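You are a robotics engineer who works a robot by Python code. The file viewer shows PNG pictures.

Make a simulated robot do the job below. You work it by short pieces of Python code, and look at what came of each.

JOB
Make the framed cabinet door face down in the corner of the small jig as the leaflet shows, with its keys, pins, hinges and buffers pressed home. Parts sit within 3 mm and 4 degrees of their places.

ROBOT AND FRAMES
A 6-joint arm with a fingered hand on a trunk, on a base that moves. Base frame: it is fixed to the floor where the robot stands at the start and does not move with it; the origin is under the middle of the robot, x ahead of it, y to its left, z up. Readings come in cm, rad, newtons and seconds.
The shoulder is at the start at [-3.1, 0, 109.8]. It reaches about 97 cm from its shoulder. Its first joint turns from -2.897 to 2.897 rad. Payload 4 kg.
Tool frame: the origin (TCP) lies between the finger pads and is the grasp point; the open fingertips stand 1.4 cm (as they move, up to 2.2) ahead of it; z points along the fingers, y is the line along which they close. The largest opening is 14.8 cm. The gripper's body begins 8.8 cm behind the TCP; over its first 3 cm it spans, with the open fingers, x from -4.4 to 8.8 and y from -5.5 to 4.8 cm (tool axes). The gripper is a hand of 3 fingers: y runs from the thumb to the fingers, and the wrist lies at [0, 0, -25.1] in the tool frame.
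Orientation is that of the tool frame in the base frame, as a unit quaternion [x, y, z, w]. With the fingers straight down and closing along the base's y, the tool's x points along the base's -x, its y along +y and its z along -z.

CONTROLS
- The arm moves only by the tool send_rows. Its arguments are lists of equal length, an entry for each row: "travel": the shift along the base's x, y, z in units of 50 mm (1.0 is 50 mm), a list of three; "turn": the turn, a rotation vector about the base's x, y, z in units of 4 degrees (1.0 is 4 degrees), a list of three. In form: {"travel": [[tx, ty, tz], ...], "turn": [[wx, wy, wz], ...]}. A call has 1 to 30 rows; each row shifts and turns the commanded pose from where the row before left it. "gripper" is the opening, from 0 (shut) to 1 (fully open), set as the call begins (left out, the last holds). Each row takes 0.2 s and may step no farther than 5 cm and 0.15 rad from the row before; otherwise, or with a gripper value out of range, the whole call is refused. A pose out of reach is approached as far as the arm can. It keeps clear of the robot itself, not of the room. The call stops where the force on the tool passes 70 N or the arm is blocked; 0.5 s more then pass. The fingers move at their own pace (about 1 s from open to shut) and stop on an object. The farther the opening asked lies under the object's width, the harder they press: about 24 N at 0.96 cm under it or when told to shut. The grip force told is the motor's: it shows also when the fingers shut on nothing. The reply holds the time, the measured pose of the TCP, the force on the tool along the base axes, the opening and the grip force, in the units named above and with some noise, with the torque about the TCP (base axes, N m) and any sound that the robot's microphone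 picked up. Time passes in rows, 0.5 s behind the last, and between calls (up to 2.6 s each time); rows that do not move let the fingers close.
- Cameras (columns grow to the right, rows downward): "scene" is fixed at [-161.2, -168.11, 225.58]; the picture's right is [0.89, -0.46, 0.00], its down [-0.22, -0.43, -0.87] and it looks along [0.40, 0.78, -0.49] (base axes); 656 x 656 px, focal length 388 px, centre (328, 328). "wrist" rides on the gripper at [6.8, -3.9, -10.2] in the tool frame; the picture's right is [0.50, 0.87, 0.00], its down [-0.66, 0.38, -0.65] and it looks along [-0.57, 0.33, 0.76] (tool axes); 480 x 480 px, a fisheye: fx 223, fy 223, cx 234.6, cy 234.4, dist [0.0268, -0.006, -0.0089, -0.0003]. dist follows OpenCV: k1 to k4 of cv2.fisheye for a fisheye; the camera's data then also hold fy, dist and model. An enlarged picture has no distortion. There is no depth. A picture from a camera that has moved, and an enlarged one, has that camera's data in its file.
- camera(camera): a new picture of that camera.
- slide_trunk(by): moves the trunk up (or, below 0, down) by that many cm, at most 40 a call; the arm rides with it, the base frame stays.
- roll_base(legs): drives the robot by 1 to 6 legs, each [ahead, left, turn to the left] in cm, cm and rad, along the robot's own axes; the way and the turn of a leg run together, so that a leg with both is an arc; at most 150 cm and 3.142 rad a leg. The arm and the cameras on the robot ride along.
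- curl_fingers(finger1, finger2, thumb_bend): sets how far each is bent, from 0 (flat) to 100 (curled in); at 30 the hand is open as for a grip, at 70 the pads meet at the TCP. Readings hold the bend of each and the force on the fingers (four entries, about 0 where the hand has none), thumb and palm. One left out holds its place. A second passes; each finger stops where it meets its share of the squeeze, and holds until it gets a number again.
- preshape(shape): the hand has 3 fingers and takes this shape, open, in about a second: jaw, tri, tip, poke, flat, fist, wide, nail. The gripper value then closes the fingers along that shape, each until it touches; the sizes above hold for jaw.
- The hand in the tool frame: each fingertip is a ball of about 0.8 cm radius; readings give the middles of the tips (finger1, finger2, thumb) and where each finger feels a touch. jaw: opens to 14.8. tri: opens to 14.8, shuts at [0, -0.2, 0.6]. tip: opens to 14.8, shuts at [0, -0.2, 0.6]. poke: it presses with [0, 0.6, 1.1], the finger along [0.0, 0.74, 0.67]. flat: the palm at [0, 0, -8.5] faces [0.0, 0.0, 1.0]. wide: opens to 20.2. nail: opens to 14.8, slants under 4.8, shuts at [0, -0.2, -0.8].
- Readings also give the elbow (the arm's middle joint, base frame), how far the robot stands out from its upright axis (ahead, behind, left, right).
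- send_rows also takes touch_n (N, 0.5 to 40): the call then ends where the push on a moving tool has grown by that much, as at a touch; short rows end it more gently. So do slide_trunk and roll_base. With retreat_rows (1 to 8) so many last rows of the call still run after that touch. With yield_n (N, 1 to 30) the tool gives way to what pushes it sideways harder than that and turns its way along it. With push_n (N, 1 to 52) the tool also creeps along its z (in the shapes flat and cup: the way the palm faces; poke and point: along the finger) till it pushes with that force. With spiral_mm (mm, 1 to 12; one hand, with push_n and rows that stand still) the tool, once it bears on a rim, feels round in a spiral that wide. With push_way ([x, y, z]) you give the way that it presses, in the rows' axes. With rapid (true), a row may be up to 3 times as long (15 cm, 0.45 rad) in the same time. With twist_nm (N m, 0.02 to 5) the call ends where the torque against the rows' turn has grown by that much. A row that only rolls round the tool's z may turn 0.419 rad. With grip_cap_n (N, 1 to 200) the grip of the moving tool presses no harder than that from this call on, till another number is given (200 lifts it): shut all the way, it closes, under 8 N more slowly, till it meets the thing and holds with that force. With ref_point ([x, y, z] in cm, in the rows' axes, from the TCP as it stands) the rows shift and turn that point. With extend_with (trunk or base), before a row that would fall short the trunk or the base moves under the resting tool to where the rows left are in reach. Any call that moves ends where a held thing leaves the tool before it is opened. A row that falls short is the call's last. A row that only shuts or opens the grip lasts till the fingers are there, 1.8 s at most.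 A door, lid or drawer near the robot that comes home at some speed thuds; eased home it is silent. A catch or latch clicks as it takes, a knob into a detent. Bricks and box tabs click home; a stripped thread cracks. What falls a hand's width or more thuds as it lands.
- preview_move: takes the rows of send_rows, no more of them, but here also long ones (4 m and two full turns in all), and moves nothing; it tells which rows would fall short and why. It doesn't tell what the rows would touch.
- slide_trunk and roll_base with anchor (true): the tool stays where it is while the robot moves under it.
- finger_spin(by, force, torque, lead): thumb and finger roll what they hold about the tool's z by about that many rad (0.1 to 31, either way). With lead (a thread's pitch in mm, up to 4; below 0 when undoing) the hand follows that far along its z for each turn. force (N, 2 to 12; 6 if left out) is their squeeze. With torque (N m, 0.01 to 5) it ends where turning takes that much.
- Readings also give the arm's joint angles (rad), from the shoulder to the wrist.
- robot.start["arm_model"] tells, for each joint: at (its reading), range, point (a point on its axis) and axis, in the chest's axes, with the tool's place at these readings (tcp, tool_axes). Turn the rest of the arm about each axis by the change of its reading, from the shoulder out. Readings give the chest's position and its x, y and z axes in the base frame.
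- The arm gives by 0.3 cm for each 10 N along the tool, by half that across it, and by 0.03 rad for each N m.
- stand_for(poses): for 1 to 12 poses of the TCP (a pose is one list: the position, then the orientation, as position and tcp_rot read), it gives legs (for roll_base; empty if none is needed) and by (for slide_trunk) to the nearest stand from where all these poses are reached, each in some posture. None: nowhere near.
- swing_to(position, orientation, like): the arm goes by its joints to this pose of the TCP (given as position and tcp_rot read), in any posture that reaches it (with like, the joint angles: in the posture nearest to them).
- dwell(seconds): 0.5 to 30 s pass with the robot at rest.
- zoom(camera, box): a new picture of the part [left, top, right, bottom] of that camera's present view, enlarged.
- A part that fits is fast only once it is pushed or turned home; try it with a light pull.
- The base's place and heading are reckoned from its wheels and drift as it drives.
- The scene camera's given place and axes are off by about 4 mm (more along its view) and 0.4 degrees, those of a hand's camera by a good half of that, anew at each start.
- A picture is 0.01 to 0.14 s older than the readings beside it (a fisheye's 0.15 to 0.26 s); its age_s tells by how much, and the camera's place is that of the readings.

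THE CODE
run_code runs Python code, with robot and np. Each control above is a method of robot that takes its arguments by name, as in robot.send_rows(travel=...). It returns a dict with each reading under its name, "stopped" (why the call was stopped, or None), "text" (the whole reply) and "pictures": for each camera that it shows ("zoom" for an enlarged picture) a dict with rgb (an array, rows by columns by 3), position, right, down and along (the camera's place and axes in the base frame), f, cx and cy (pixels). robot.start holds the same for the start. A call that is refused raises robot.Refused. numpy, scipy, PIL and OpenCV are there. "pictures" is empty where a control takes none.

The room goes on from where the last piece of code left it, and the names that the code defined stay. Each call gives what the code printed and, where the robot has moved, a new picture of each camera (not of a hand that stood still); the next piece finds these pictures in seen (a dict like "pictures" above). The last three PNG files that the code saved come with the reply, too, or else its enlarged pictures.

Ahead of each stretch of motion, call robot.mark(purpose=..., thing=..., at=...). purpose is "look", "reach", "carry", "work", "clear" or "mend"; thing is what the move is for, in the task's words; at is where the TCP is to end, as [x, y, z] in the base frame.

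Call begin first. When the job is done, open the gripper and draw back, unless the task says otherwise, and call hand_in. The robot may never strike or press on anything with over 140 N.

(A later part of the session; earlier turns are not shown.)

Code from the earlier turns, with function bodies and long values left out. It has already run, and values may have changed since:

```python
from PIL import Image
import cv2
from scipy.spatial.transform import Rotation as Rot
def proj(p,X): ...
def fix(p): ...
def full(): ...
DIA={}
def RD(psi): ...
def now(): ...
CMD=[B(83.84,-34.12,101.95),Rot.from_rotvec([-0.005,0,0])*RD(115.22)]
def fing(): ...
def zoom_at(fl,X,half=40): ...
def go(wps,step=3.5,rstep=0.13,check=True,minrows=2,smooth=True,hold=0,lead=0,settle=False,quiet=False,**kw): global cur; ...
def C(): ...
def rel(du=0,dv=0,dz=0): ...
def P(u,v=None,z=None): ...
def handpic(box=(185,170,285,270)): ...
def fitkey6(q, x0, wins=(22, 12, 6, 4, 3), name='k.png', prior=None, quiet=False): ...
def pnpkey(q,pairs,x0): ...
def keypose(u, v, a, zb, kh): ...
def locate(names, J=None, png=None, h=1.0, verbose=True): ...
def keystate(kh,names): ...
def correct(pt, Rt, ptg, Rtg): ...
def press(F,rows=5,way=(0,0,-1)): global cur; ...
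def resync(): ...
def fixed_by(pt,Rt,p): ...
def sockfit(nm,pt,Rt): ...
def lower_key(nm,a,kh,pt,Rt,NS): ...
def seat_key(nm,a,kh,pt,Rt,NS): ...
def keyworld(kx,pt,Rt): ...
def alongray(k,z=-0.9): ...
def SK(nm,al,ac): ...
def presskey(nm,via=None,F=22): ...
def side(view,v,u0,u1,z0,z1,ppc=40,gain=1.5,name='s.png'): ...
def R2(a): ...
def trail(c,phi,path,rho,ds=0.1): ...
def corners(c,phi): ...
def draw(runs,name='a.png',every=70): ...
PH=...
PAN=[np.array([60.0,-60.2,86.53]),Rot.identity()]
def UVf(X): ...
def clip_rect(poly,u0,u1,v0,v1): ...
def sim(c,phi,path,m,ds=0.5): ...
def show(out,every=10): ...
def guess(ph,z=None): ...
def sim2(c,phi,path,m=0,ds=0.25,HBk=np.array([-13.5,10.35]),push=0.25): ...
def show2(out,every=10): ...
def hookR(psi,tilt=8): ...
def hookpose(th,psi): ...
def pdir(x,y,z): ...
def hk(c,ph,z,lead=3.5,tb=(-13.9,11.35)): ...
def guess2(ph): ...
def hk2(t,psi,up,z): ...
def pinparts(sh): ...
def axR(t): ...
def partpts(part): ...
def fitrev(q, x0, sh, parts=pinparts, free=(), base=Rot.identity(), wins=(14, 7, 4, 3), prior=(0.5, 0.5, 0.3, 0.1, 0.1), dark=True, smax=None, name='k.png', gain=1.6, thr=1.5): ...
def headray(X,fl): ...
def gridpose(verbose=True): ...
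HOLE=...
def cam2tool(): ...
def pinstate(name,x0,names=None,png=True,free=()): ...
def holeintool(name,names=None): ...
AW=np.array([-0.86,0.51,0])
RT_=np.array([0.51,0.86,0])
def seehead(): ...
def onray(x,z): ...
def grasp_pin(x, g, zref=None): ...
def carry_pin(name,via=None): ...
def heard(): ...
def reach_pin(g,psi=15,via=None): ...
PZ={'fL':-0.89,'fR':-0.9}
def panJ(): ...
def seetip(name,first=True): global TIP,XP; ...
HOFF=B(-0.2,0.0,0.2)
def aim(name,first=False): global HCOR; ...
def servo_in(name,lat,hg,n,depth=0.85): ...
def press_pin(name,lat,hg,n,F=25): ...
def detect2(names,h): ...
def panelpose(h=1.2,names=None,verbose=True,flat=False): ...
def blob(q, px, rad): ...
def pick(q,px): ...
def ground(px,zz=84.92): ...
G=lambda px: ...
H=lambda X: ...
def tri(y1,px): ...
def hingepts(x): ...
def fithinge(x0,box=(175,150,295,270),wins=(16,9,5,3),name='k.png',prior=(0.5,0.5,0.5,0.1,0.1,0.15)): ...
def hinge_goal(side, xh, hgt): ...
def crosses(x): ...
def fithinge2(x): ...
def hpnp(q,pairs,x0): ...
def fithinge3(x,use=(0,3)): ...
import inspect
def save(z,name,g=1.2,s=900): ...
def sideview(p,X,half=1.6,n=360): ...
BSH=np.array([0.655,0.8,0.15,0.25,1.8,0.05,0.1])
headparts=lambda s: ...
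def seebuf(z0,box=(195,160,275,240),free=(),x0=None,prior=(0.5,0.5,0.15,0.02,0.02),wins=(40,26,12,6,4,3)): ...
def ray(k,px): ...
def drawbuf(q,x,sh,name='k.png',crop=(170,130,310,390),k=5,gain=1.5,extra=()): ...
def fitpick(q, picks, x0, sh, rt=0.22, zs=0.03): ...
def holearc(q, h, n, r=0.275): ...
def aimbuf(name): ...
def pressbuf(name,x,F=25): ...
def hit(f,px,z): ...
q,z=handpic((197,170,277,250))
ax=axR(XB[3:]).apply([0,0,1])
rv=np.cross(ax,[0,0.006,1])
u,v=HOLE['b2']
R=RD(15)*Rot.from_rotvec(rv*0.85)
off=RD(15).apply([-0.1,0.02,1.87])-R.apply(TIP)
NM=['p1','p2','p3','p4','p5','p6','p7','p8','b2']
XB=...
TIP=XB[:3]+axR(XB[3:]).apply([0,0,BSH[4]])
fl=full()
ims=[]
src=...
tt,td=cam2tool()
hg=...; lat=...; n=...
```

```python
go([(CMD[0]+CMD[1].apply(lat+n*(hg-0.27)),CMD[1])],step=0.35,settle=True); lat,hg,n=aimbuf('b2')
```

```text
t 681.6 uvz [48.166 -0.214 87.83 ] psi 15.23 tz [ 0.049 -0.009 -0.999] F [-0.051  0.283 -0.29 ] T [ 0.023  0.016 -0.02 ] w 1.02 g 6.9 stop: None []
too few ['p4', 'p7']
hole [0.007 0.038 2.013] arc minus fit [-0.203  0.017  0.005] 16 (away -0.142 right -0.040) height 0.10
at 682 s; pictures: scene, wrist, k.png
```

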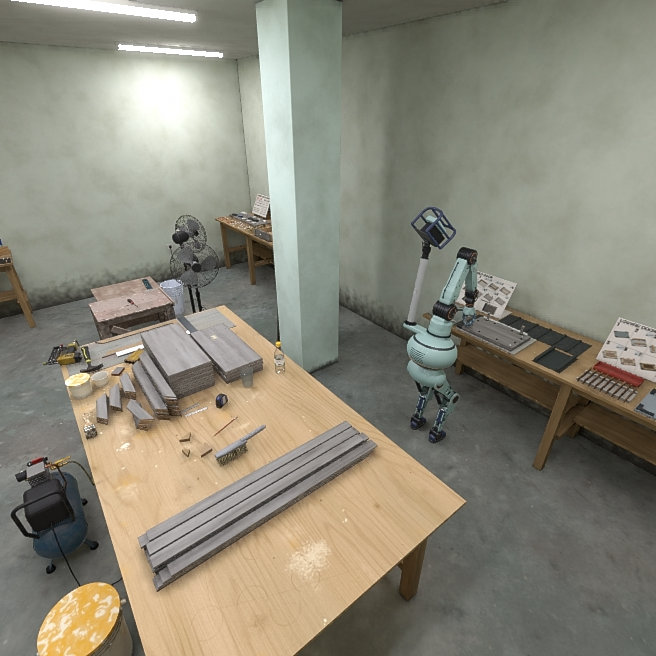

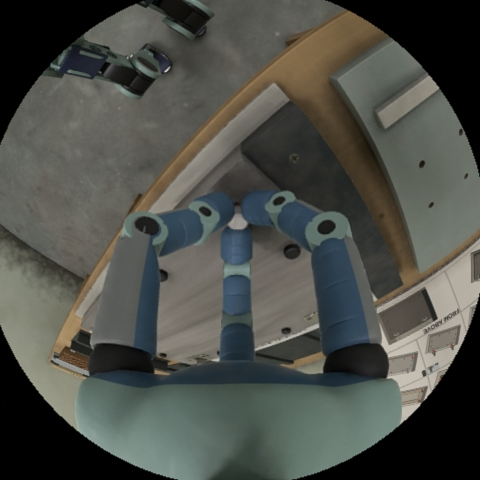

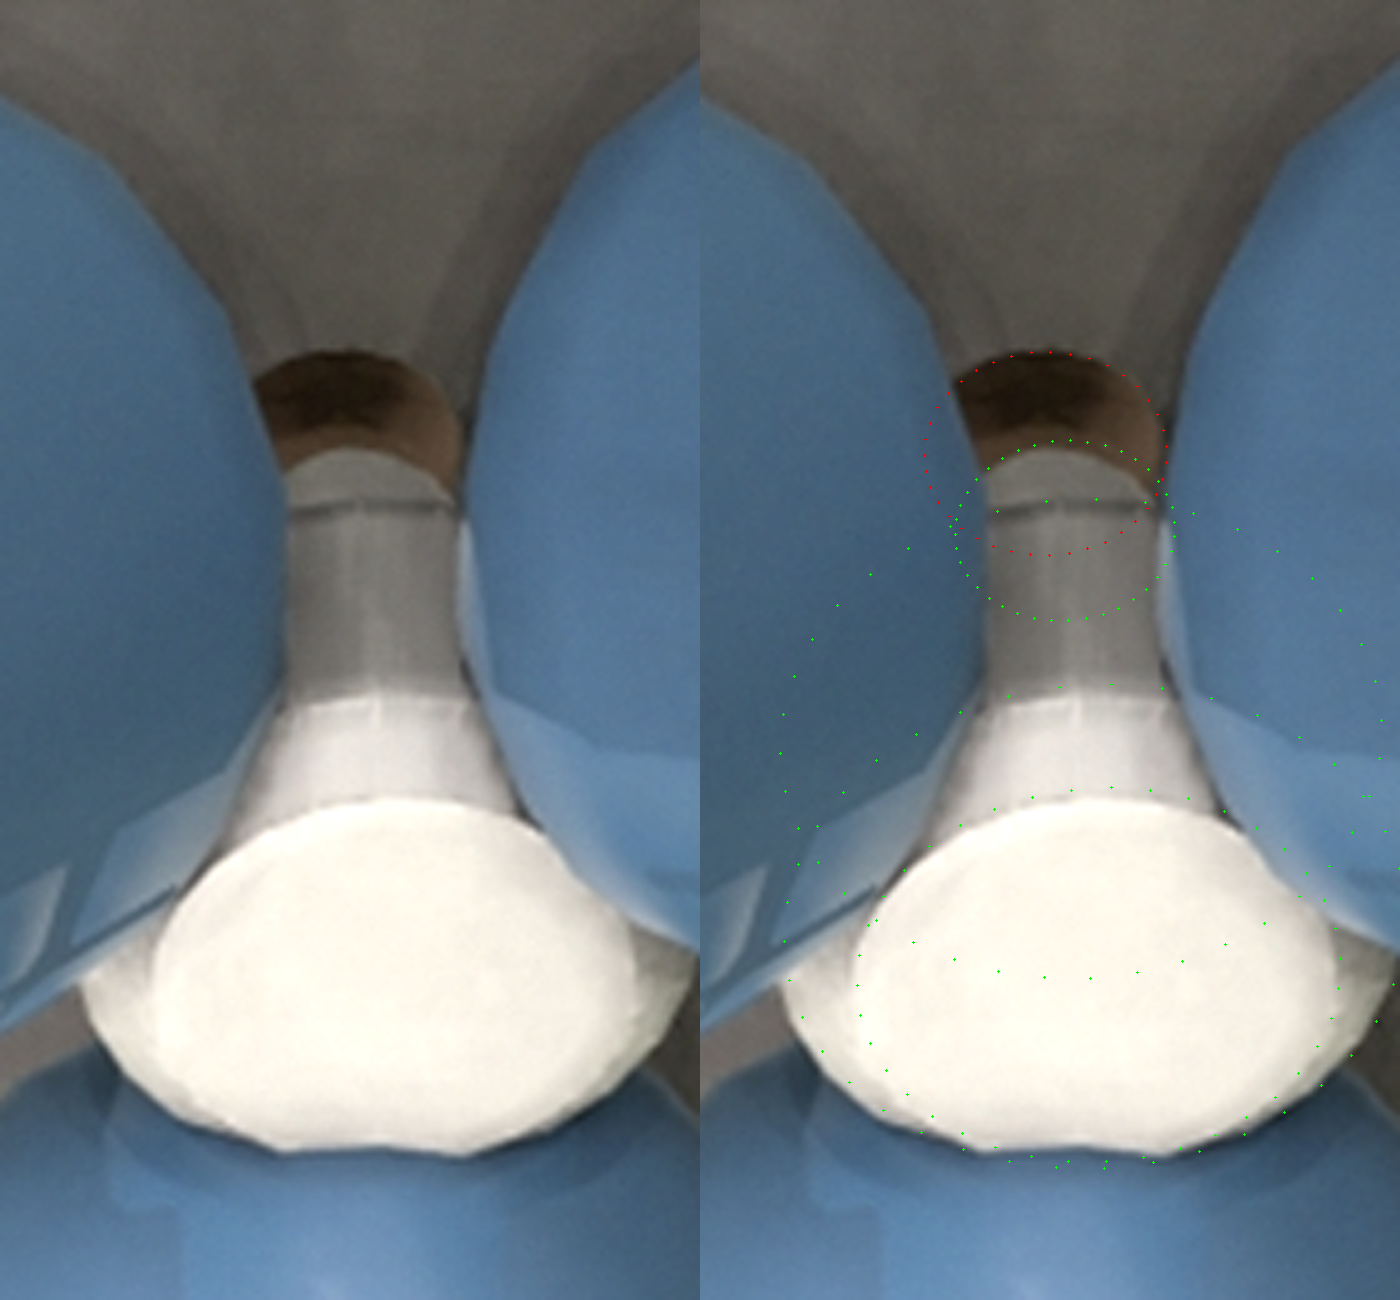

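```python
PAN[0]=np.array([58.8,-17.55,85.55])
d=panelpose(0.8,['p4','p5','p7'])
XB=fitpick(handpic((197,170,277,250))[0],[(0,'T',797),(0,'L',152),(0,'R',636),(1,'T',694),(2,'T',500),(3,'T',447),(3,'C',357)],np.r_[XB[:2],0.33,0,0],BSH)
TIP=XB[:3]+axR(XB[3:]).apply([0,0,BSH[4]]); print(TIP)
lat,hg,n=aimbuf('b2')
```

```text
panel on ['p4', 'p7', 'p5'] centre [ 58.75 -17.79  85.53] [0.03 0.   0.15] res [0.002 0.001 0.002]
fit [-0.32   0.229  0.328  0.053  0.015] res [-1.  0. -1. -1.  2. -0.  1.]
[-0.295  0.145  1.925]
panel on ['p4', 'p7', 'p5'] centre [ 58.74 -17.79  85.53] [0.06 0.02 0.12] res [0.003 0.002 0.004]
hole [-0.261  0.041  2.151] arc minus fit [-0.013  0.036  0.002] 18 (away -0.043 right -0.042) height 0.23
at 682 s; pictures: k.png
```

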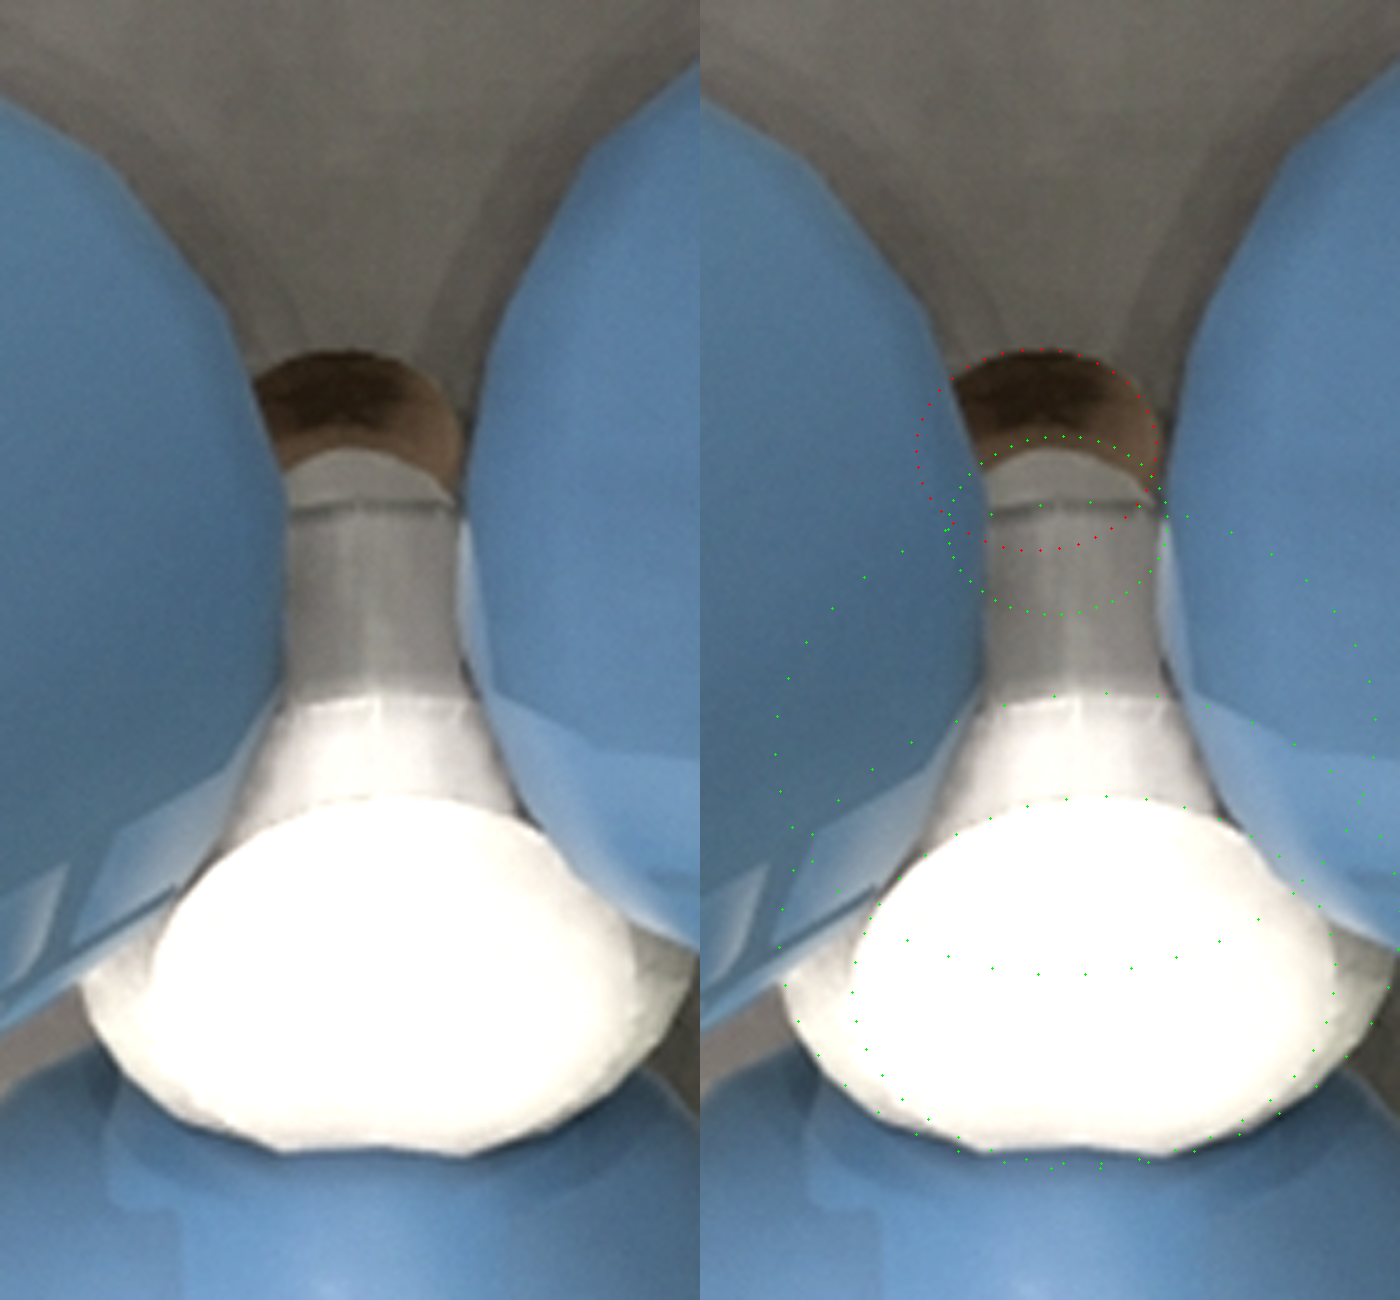

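```python
p1=CMD[0]+CMD[1].apply(lat*0.7+n*0.03)
go([(p1,CMD[1]),(p1+CMD[1].apply(n*(hg+0.45)),CMD[1])],step=0.2,touch_n=3,settle=True,smooth=False); fing(); print(heard())
PAN[0]=np.array([58.78,-17.68,85.55]); d=panelpose(0.8,['p4','p5','p7']); lat,hg,n=aimbuf('b2')
```

```text
t 683.6 uvz [48.134 -0.28  87.52 ] psi 15.33 tz [ 0.05  -0.01  -0.999] F [0.693 0.069 1.1  ] T [-0.015 -0.028 -0.01 ] w 1.02 g 7.1 stop: stopped in row 5: the force on the tool changed by as much as was asked; the commanded pose now lies on the row's line, as far along as the tool got []
 ff [6.7, 6.5, 0.0, 0.0, 4.9, 0.0] tips [[0.95, 0.53, 0.64], [-1.16, 0.75, 0.53], [0.09, -1.04, 0.48]] bend [68.0, 67.0, 68.0] touch [[0.53, 0.46, 0.42], [-0.71, 0.5, 0.42], [0.0, -0.45, 0.43]]
[]
panel on ['p4', 'p7', 'p5'] centre [ 58.59 -17.72  85.55] [-0.03  0.02  0.04] res [0.002 0.001 0.002]
panel on ['p4', 'p7', 'p5'] centre [ 58.58 -17.71  85.55] [ 0.   -0.    0.04] res [0. 0. 0.]
hole [-0.309  0.159  1.761] arc minus fit [0. 0. 0.] 0 (away 0.012 right 0.001) height -0.16
at 684 s; pictures: scene, wrist, k.png
```

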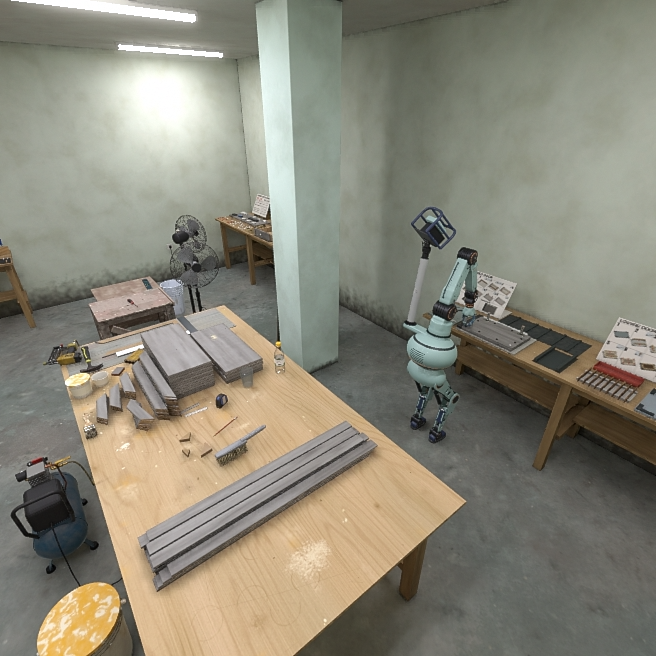

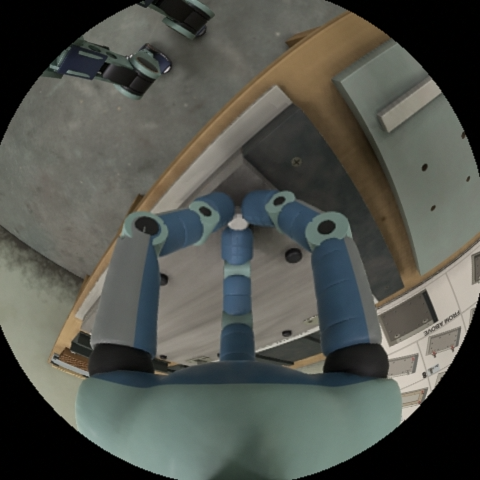

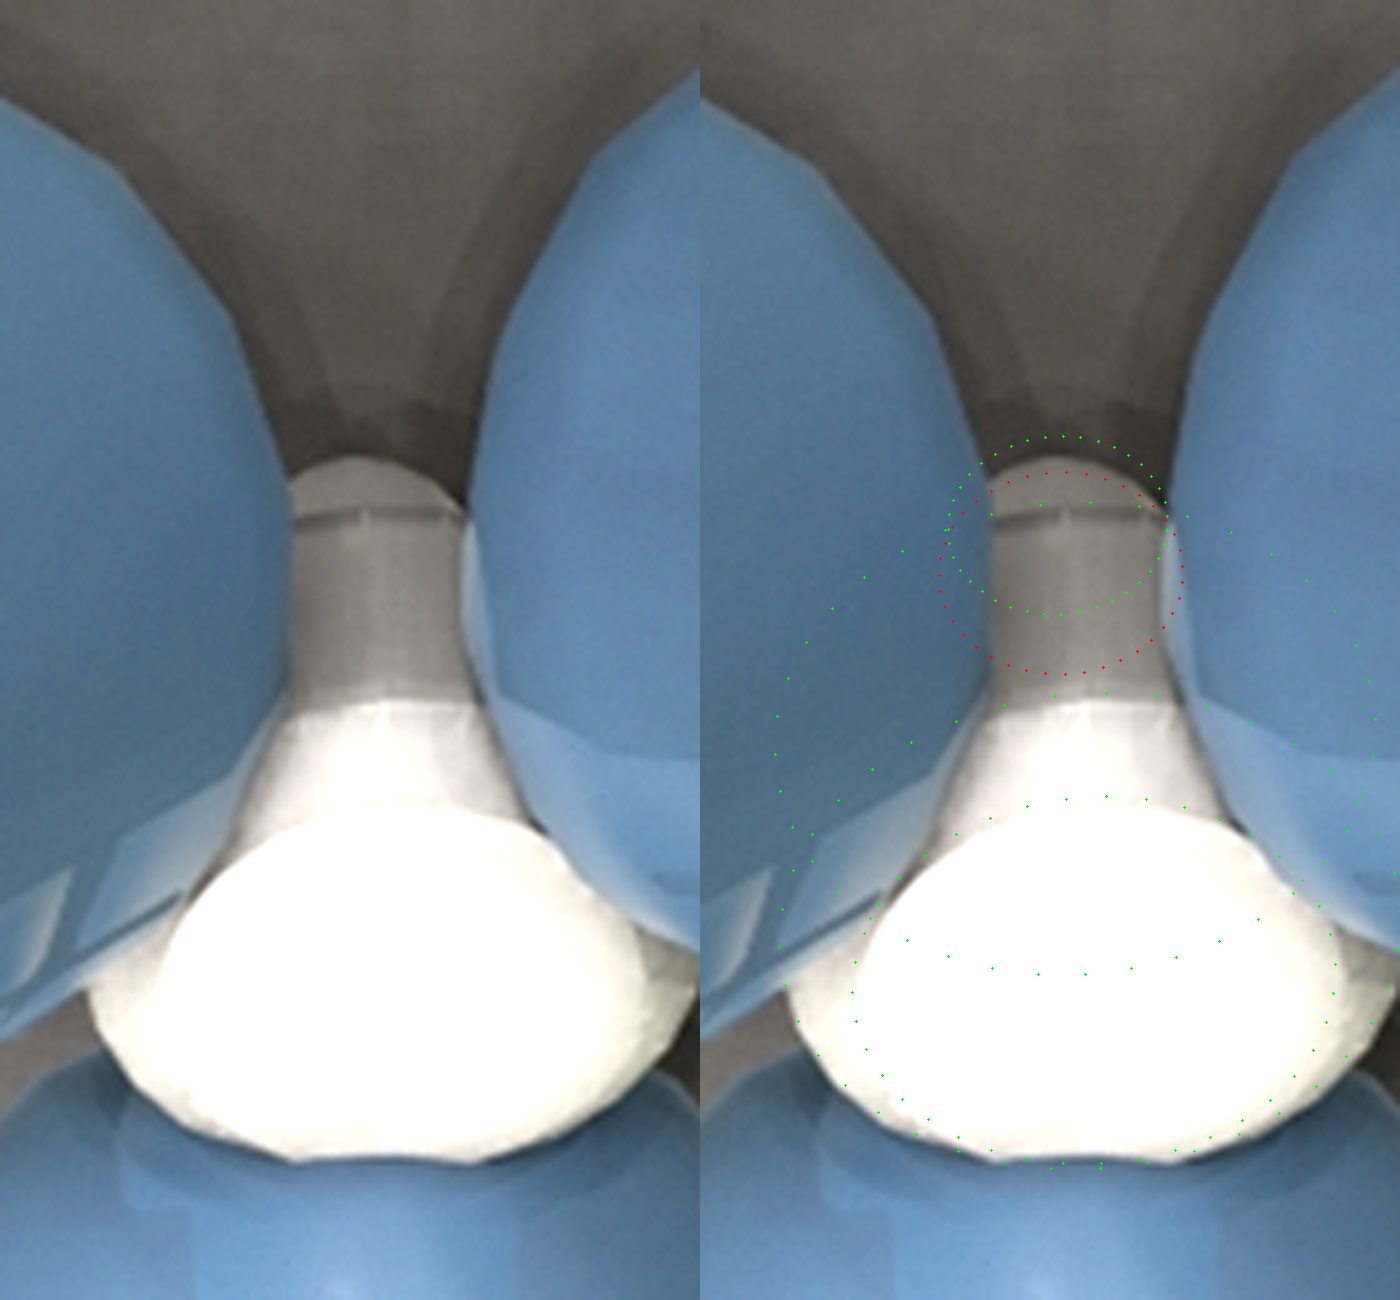

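```python
robot.mark(purpose='work',thing='buffer',at=list(map(float,P(48.3,-0.4,87.1))))
p1=CMD[0]+CMD[1].apply(AW*0.07)
go([(p1,CMD[1]),(p1+CMD[1].apply(n*0.42),CMD[1])],step=0.1,touch_n=5,settle=True,smooth=False); fing(); print(heard())
PAN[0]=np.array([58.7,-17.7,85.55]); d=panelpose(0.8,['p4','p5','p7']); lat,hg,n=aimbuf('b2')
```

```text
t 685.8 uvz [48.134 -0.28  87.49 ] psi 15.33 tz [ 0.051 -0.012 -0.999] F [ 0.161 -0.405  2.74 ] T [-0.004 -0.02   0.   ] w 1.03 g 7.3 stop: stopped in row 6: the force on the tool changed by as much as was asked; the commanded pose now lies on the row's line, as far along as the tool got []
 ff [6.7, 6.8, 0.0, 0.0, 5.3, 0.0] tips [[0.95, 0.53, 0.64], [-1.16, 0.75, 0.53], [0.08, -1.11, 0.48]] bend [68.0, 68.0, 68.0] touch [[0.55, 0.44, 0.48], [-0.59, 0.48, 0.49], [-0.07, -0.43, 0.64]]
[]
panel on ['p4', 'p7', 'p5'] centre [ 58.59 -17.71  85.55] [-0.05 -0.01  0.05] res [0.002 0.002 0.003]
panel on ['p4', 'p7', 'p5'] centre [ 58.59 -17.71  85.55] [-0.02 -0.    0.06] res [0.001 0.001 0.002]
hole [-0.322  0.164  1.729] arc minus fit [0. 0. 0.] 0 (away 0.024 right -0.002) height -0.20
at 686 s; pictures: scene, wrist, k.png
```

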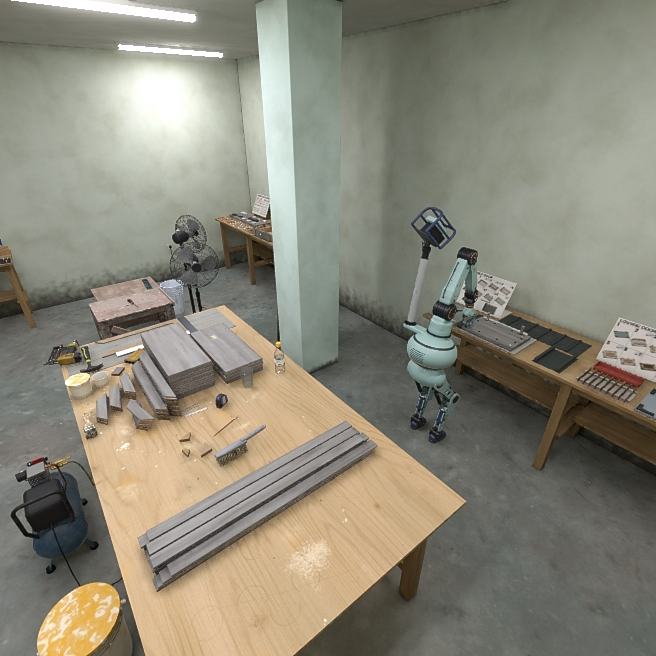

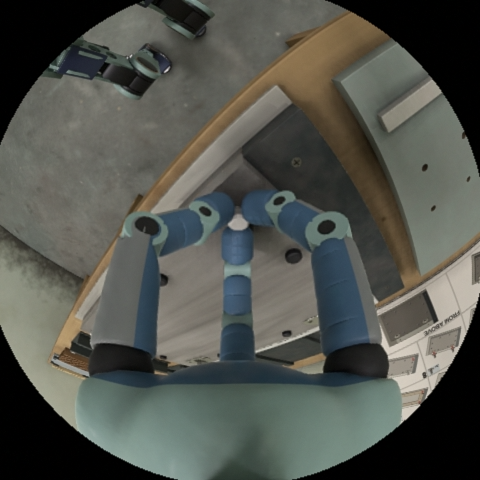

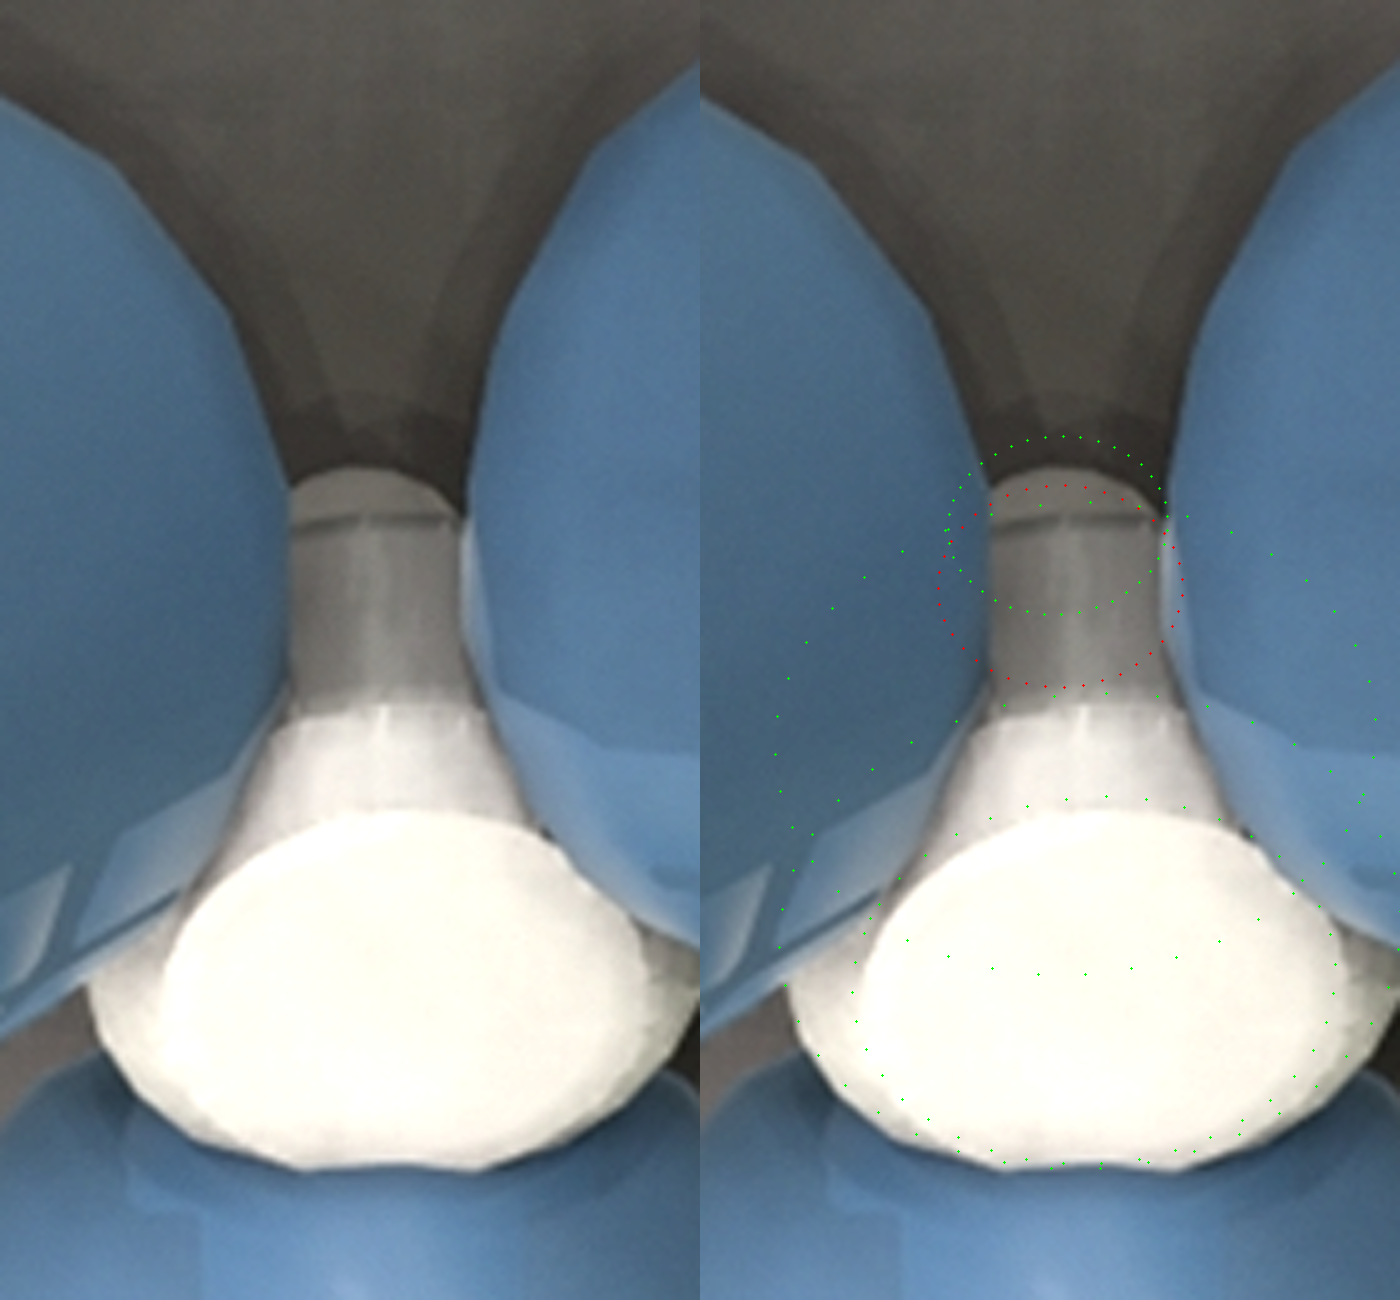

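```python
robot.mark(purpose='mend',thing='buffer',at=list(map(float,P(48.3,-0.4,87.7))))
pm=now()[0]; print(UVf(CMD[0]),UVf(pm))
go([(CMD[0]+CMD[1].apply(-n*0.2),CMD[1]),(CMD[0]+CMD[1].apply(-n*0.3+AW*0.04),CMD[1])],step=0.15,settle=True,smooth=False); fing()
BSH[4]=1.47; TIP=onray(TIP,1.80)+AW*0.02; print(TIP)
PAN[0]=np.array([58.7,-17.7,85.55]); d=panelpose(0.8,['p4','p5','p7']); lat,hg,n=aimbuf('b2')
```

```text
[48.036 -0.344 87.468] [48.134 -0.28  87.49 ]
t 687.6 uvz [48.227 -0.327 87.66 ] psi 15.17 tz [ 0.049 -0.012 -0.999] F [-0.219  0.08   0.07 ] T [ 0.013  0.018 -0.01 ] w 1.02 g 6.9 stop: None []
 ff [6.3, 6.5, 0.0, 0.0, 4.9, 0.0] tips [[0.95, 0.53, 0.64], [-1.16, 0.75, 0.53], [0.08, -1.11, 0.48]] bend [68.0, 68.0, 68.0] touch [[0.47, 0.28, 0.52], [-0.57, 0.55, 0.46], [0.03, -0.48, 0.57]]
[-0.239  0.111  1.8  ]
panel on ['p4', 'p7', 'p5'] centre [ 58.78 -17.7   85.58] [0.01 0.01 0.11] res [0.001 0.001 0.001]
panel on ['p4', 'p7', 'p5'] centre [ 58.77 -17.7   85.59] [0.01 0.   0.11] res [0.001 0.001 0.001]
hole [-0.275  0.109  1.918] arc minus fit [0. 0. 0.] 0 (away 0.034 right -0.017) height 0.12
at 688 s; pictures: scene, wrist, k.png
```

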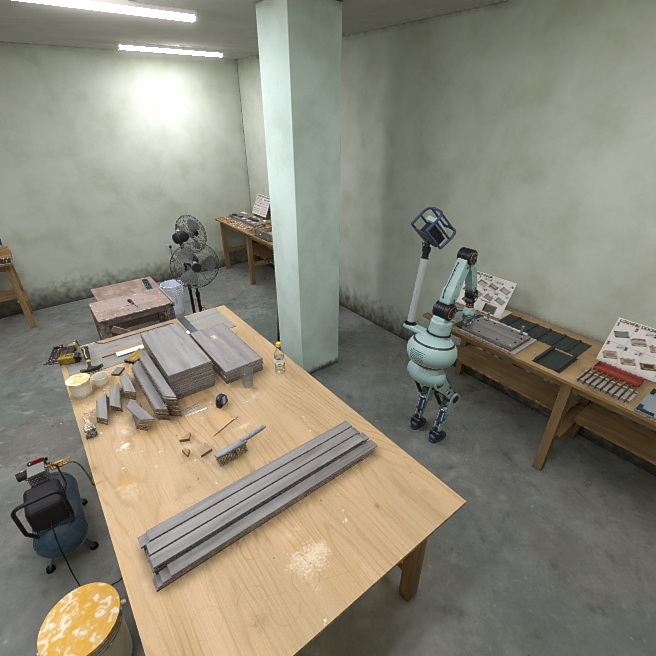

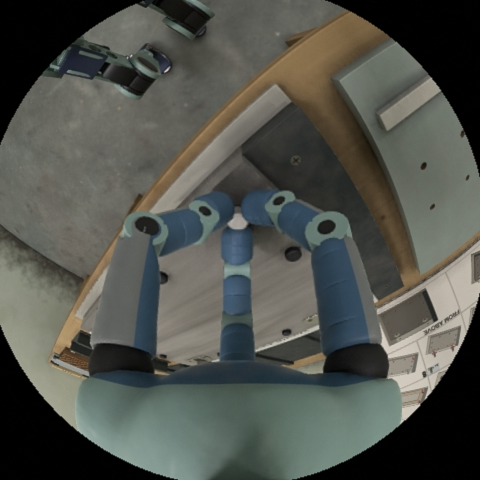

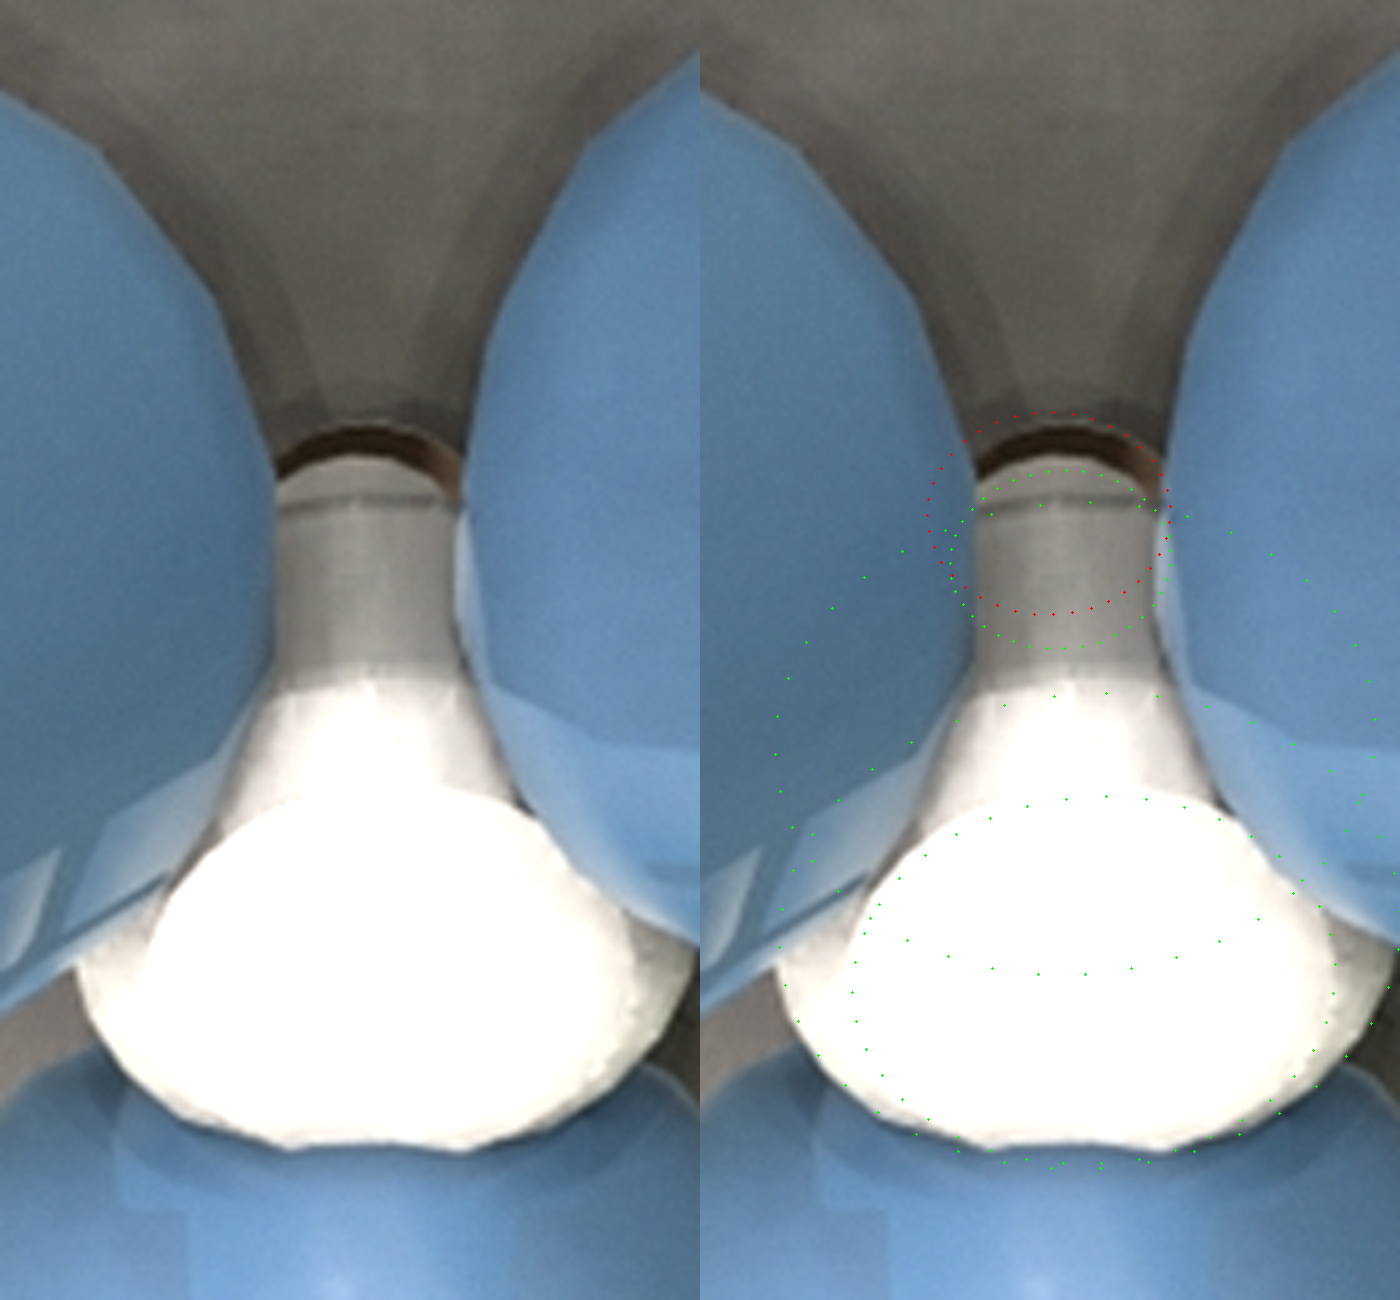

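```python
p1=CMD[0]+CMD[1].apply(AW*0.08+RT_*0.015)
go([(p1,CMD[1]),(p1+CMD[1].apply(n*0.62),CMD[1])],step=0.14,touch_n=4,settle=True,smooth=False); fing(); print(heard())
PAN[0]=np.array([58.7,-17.7,85.55]); d=panelpose(0.8,['p4','p5','p7']); lat,hg,n=aimbuf('b2')
```

```text
t 689.6 uvz [48.192 -0.351 86.99 ] psi 15.33 tz [ 0.049 -0.012 -0.999] F [ 1.13 -1.35  1.38] T [-0.013 -0.018  0.01 ] w 0.98 g 7.3 stop: None []
 ff [5.8, 6.9, 0.1, 0.0, 4.8, 0.0] tips [[0.95, 0.53, 0.64], [-1.16, 0.75, 0.53], [0.08, -1.11, 0.48]] bend [68.0, 67.0, 68.0] touch [[0.51, 0.4, 0.5], [-0.65, 0.56, 0.54], [0.0, -0.52, 0.65]]
[]
panel on ['p4', 'p7', 'p5'] centre [ 58.67 -17.68  85.68] [-0.02  0.01  0.16] res [0.001 0.001 0.001]
panel on ['p4', 'p7', 'p5'] centre [ 58.64 -17.67  85.7 ] [0.01 0.   0.17] res [0.001 0.    0.001]
hole [-0.211  0.07   1.361] arc minus fit [0. 0. 0.] 0 (away -0.064 right -0.031) height -0.44
at 690 s; pictures: scene, wrist, k.png
```

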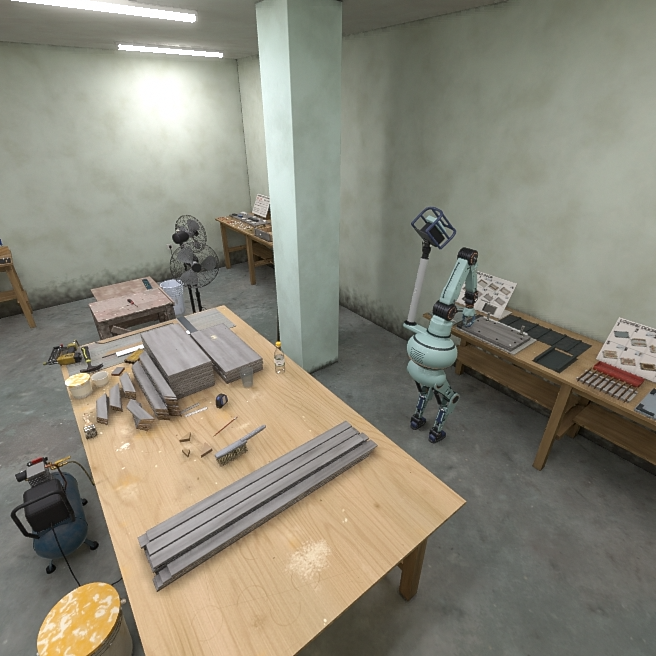

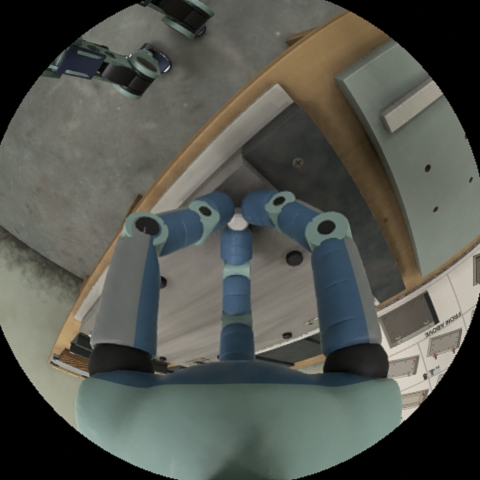

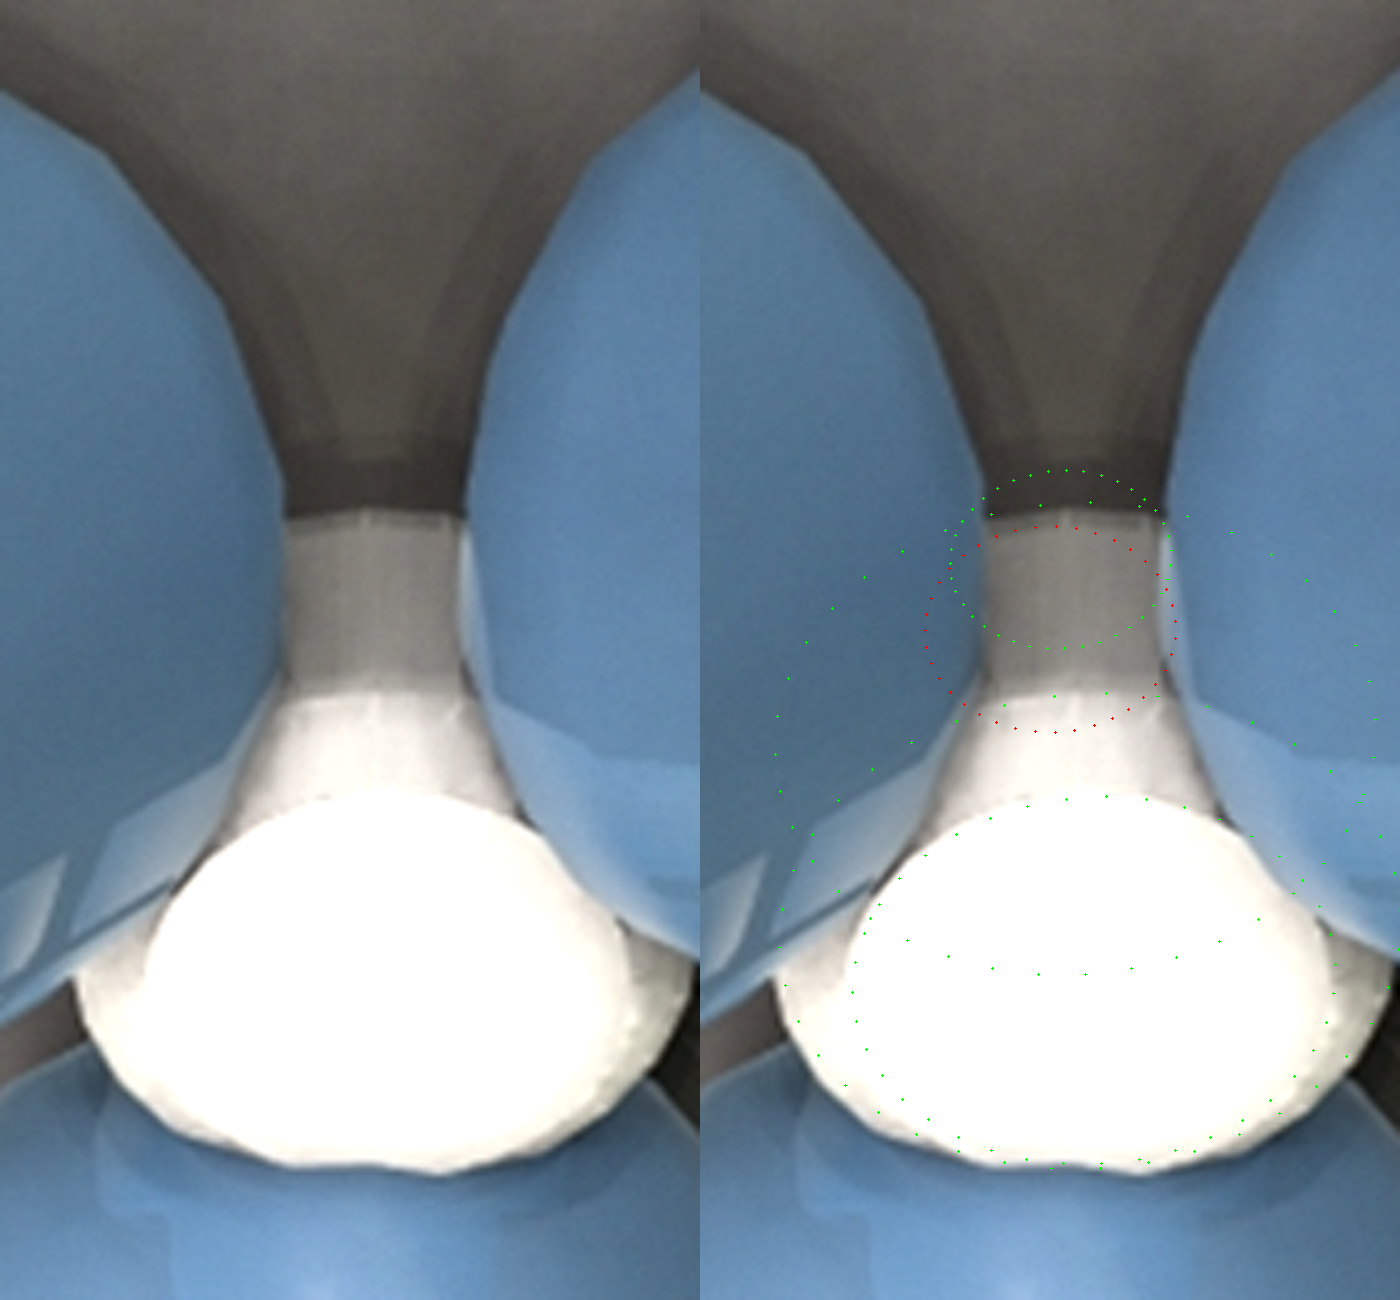

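```python
robot.mark(purpose='work',thing='buffer',at=list(map(float,P(48.45,-0.46,87.7))))
R=RD(15); hw=CMD[0]+CMD[1].apply(TIP+lat+hg*n); t=hw-R.apply([-0.1,0.05,0]); t[2]=CMD[0][2]+1.55
go([rel(0,0,0.12),(t,R)],step=0.6,gripper=0.15,lead=1,settle=True); fing(); print(heard())
x=seebuf(2.05,prior=(0.5,0.5,0.3,0.1,0.1))
```

```text
t 692.3 uvz [48.339 -0.326 88.47 ] psi 15.20 tz [ 0.006 -0.005 -1.   ] F [-0.218 -0.256  0.19 ] T [ 0.013 -0.043  0.02 ] w 2.32 g 0.0 stop: None []
 ff [0.0, 0.0, 0.0, 0.0, 0.0, 0.0] tips [[1.69, 0.99, 0.4], [-1.58, 1.03, 0.69], [0.02, -1.87, 0.59]] bend [64.0, 64.0, 64.0] touch None
[]
head [-0.22   0.109  2.204 -0.004 -0.002] [0.655 0.8   0.15  0.25  1.47  0.05  0.1  ] 62 59
at 692 s; pictures: scene, wrist, k.png
```

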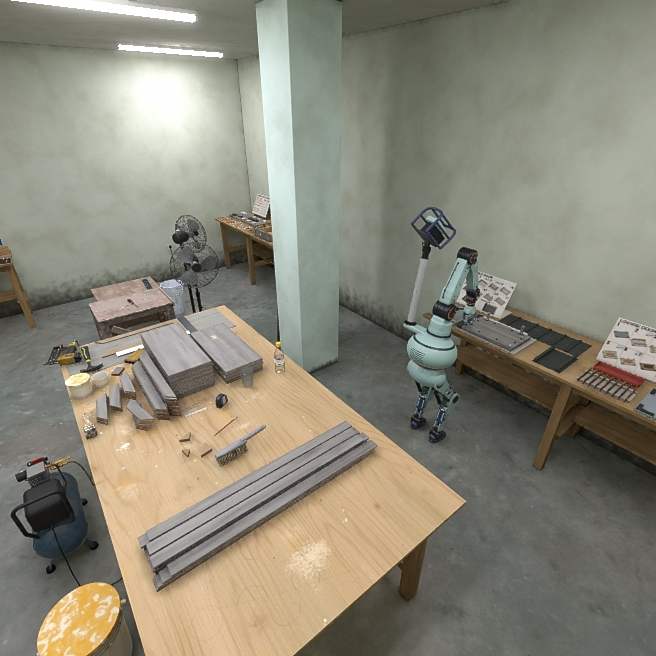

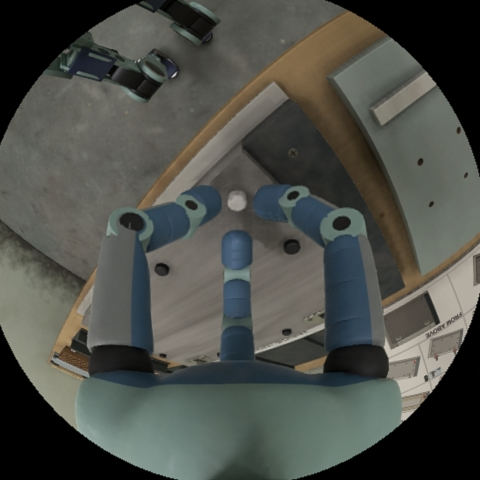

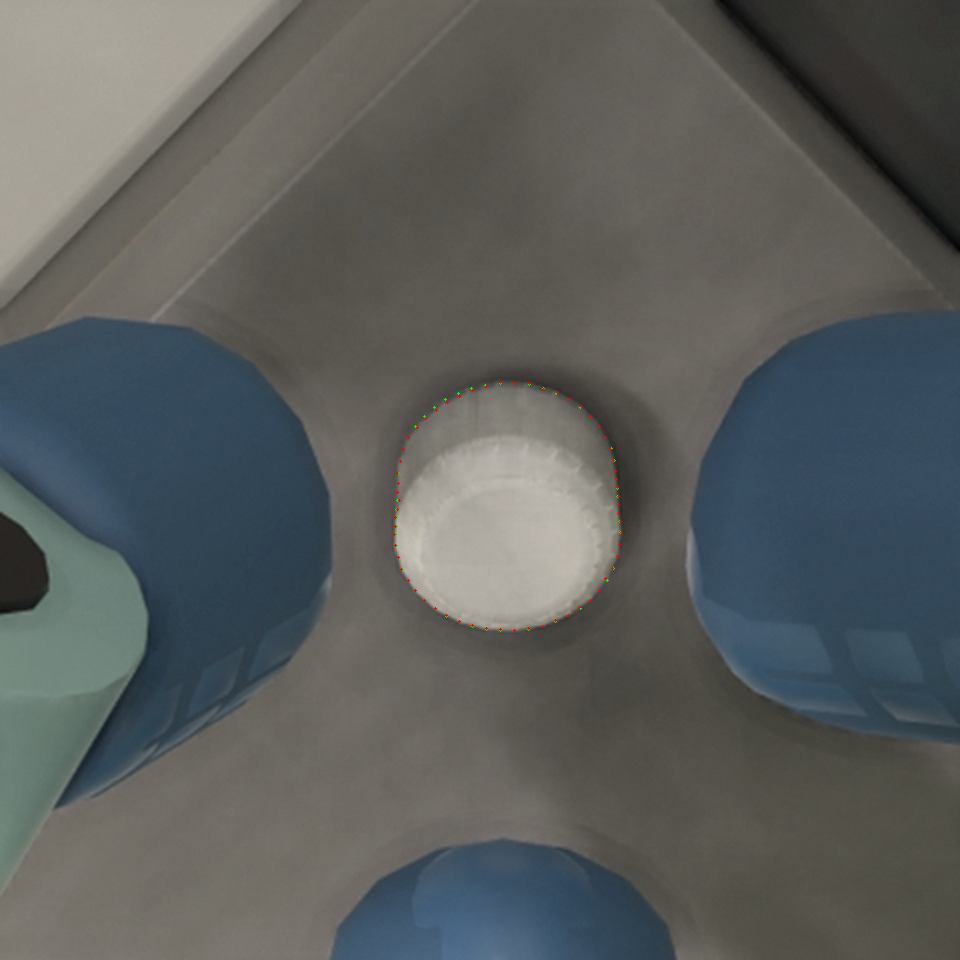

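```python
hs=pressbuf('b2',onray(x,2.12))
```

```text
first stop z 87.76 True ['heard: snap']
 ff [0.1, 0.0, 0.0, 0.1, 0.0, 0.0] tips [[0.74, 0.46, 0.59], [-0.55, 0.5, 0.71], [-0.01, -0.5, 0.66]] bend [70.0, 70.0, 70.0] touch None
t 697.2 uvz [48.537 -0.524 87.67 ] psi 15.20 tz [ 0.009 -0.008 -1.   ] F [-0.664 -2.126 21.03 ] T [-0.077  0.024 -0.02 ] w 0.0 g 7.4 stop: None []
 ff [0.0, 18.4, 0.0, 0.0, 22.3, 0.0] tips [[0.74, 0.46, 0.59], [-0.55, 0.5, 0.71], [0.0, -0.49, 0.62]] bend [70.0, 70.0, 70.0] touch [None, [-0.26, 0.29, 1.1], [0.02, -0.19, 0.97]]
[]
t 697.8 uvz [48.537 -0.524 87.67 ] psi 15.20 tz [ 0.009 -0.008 -1.   ] F [-1.579 -2.471 23.73 ] T [-0.028  0.015  0.   ] w 0.0 g 6.3 stop: None []
sounds ['heard: snap']
at 698 s; pictures: scene, wrist, z2.png
```

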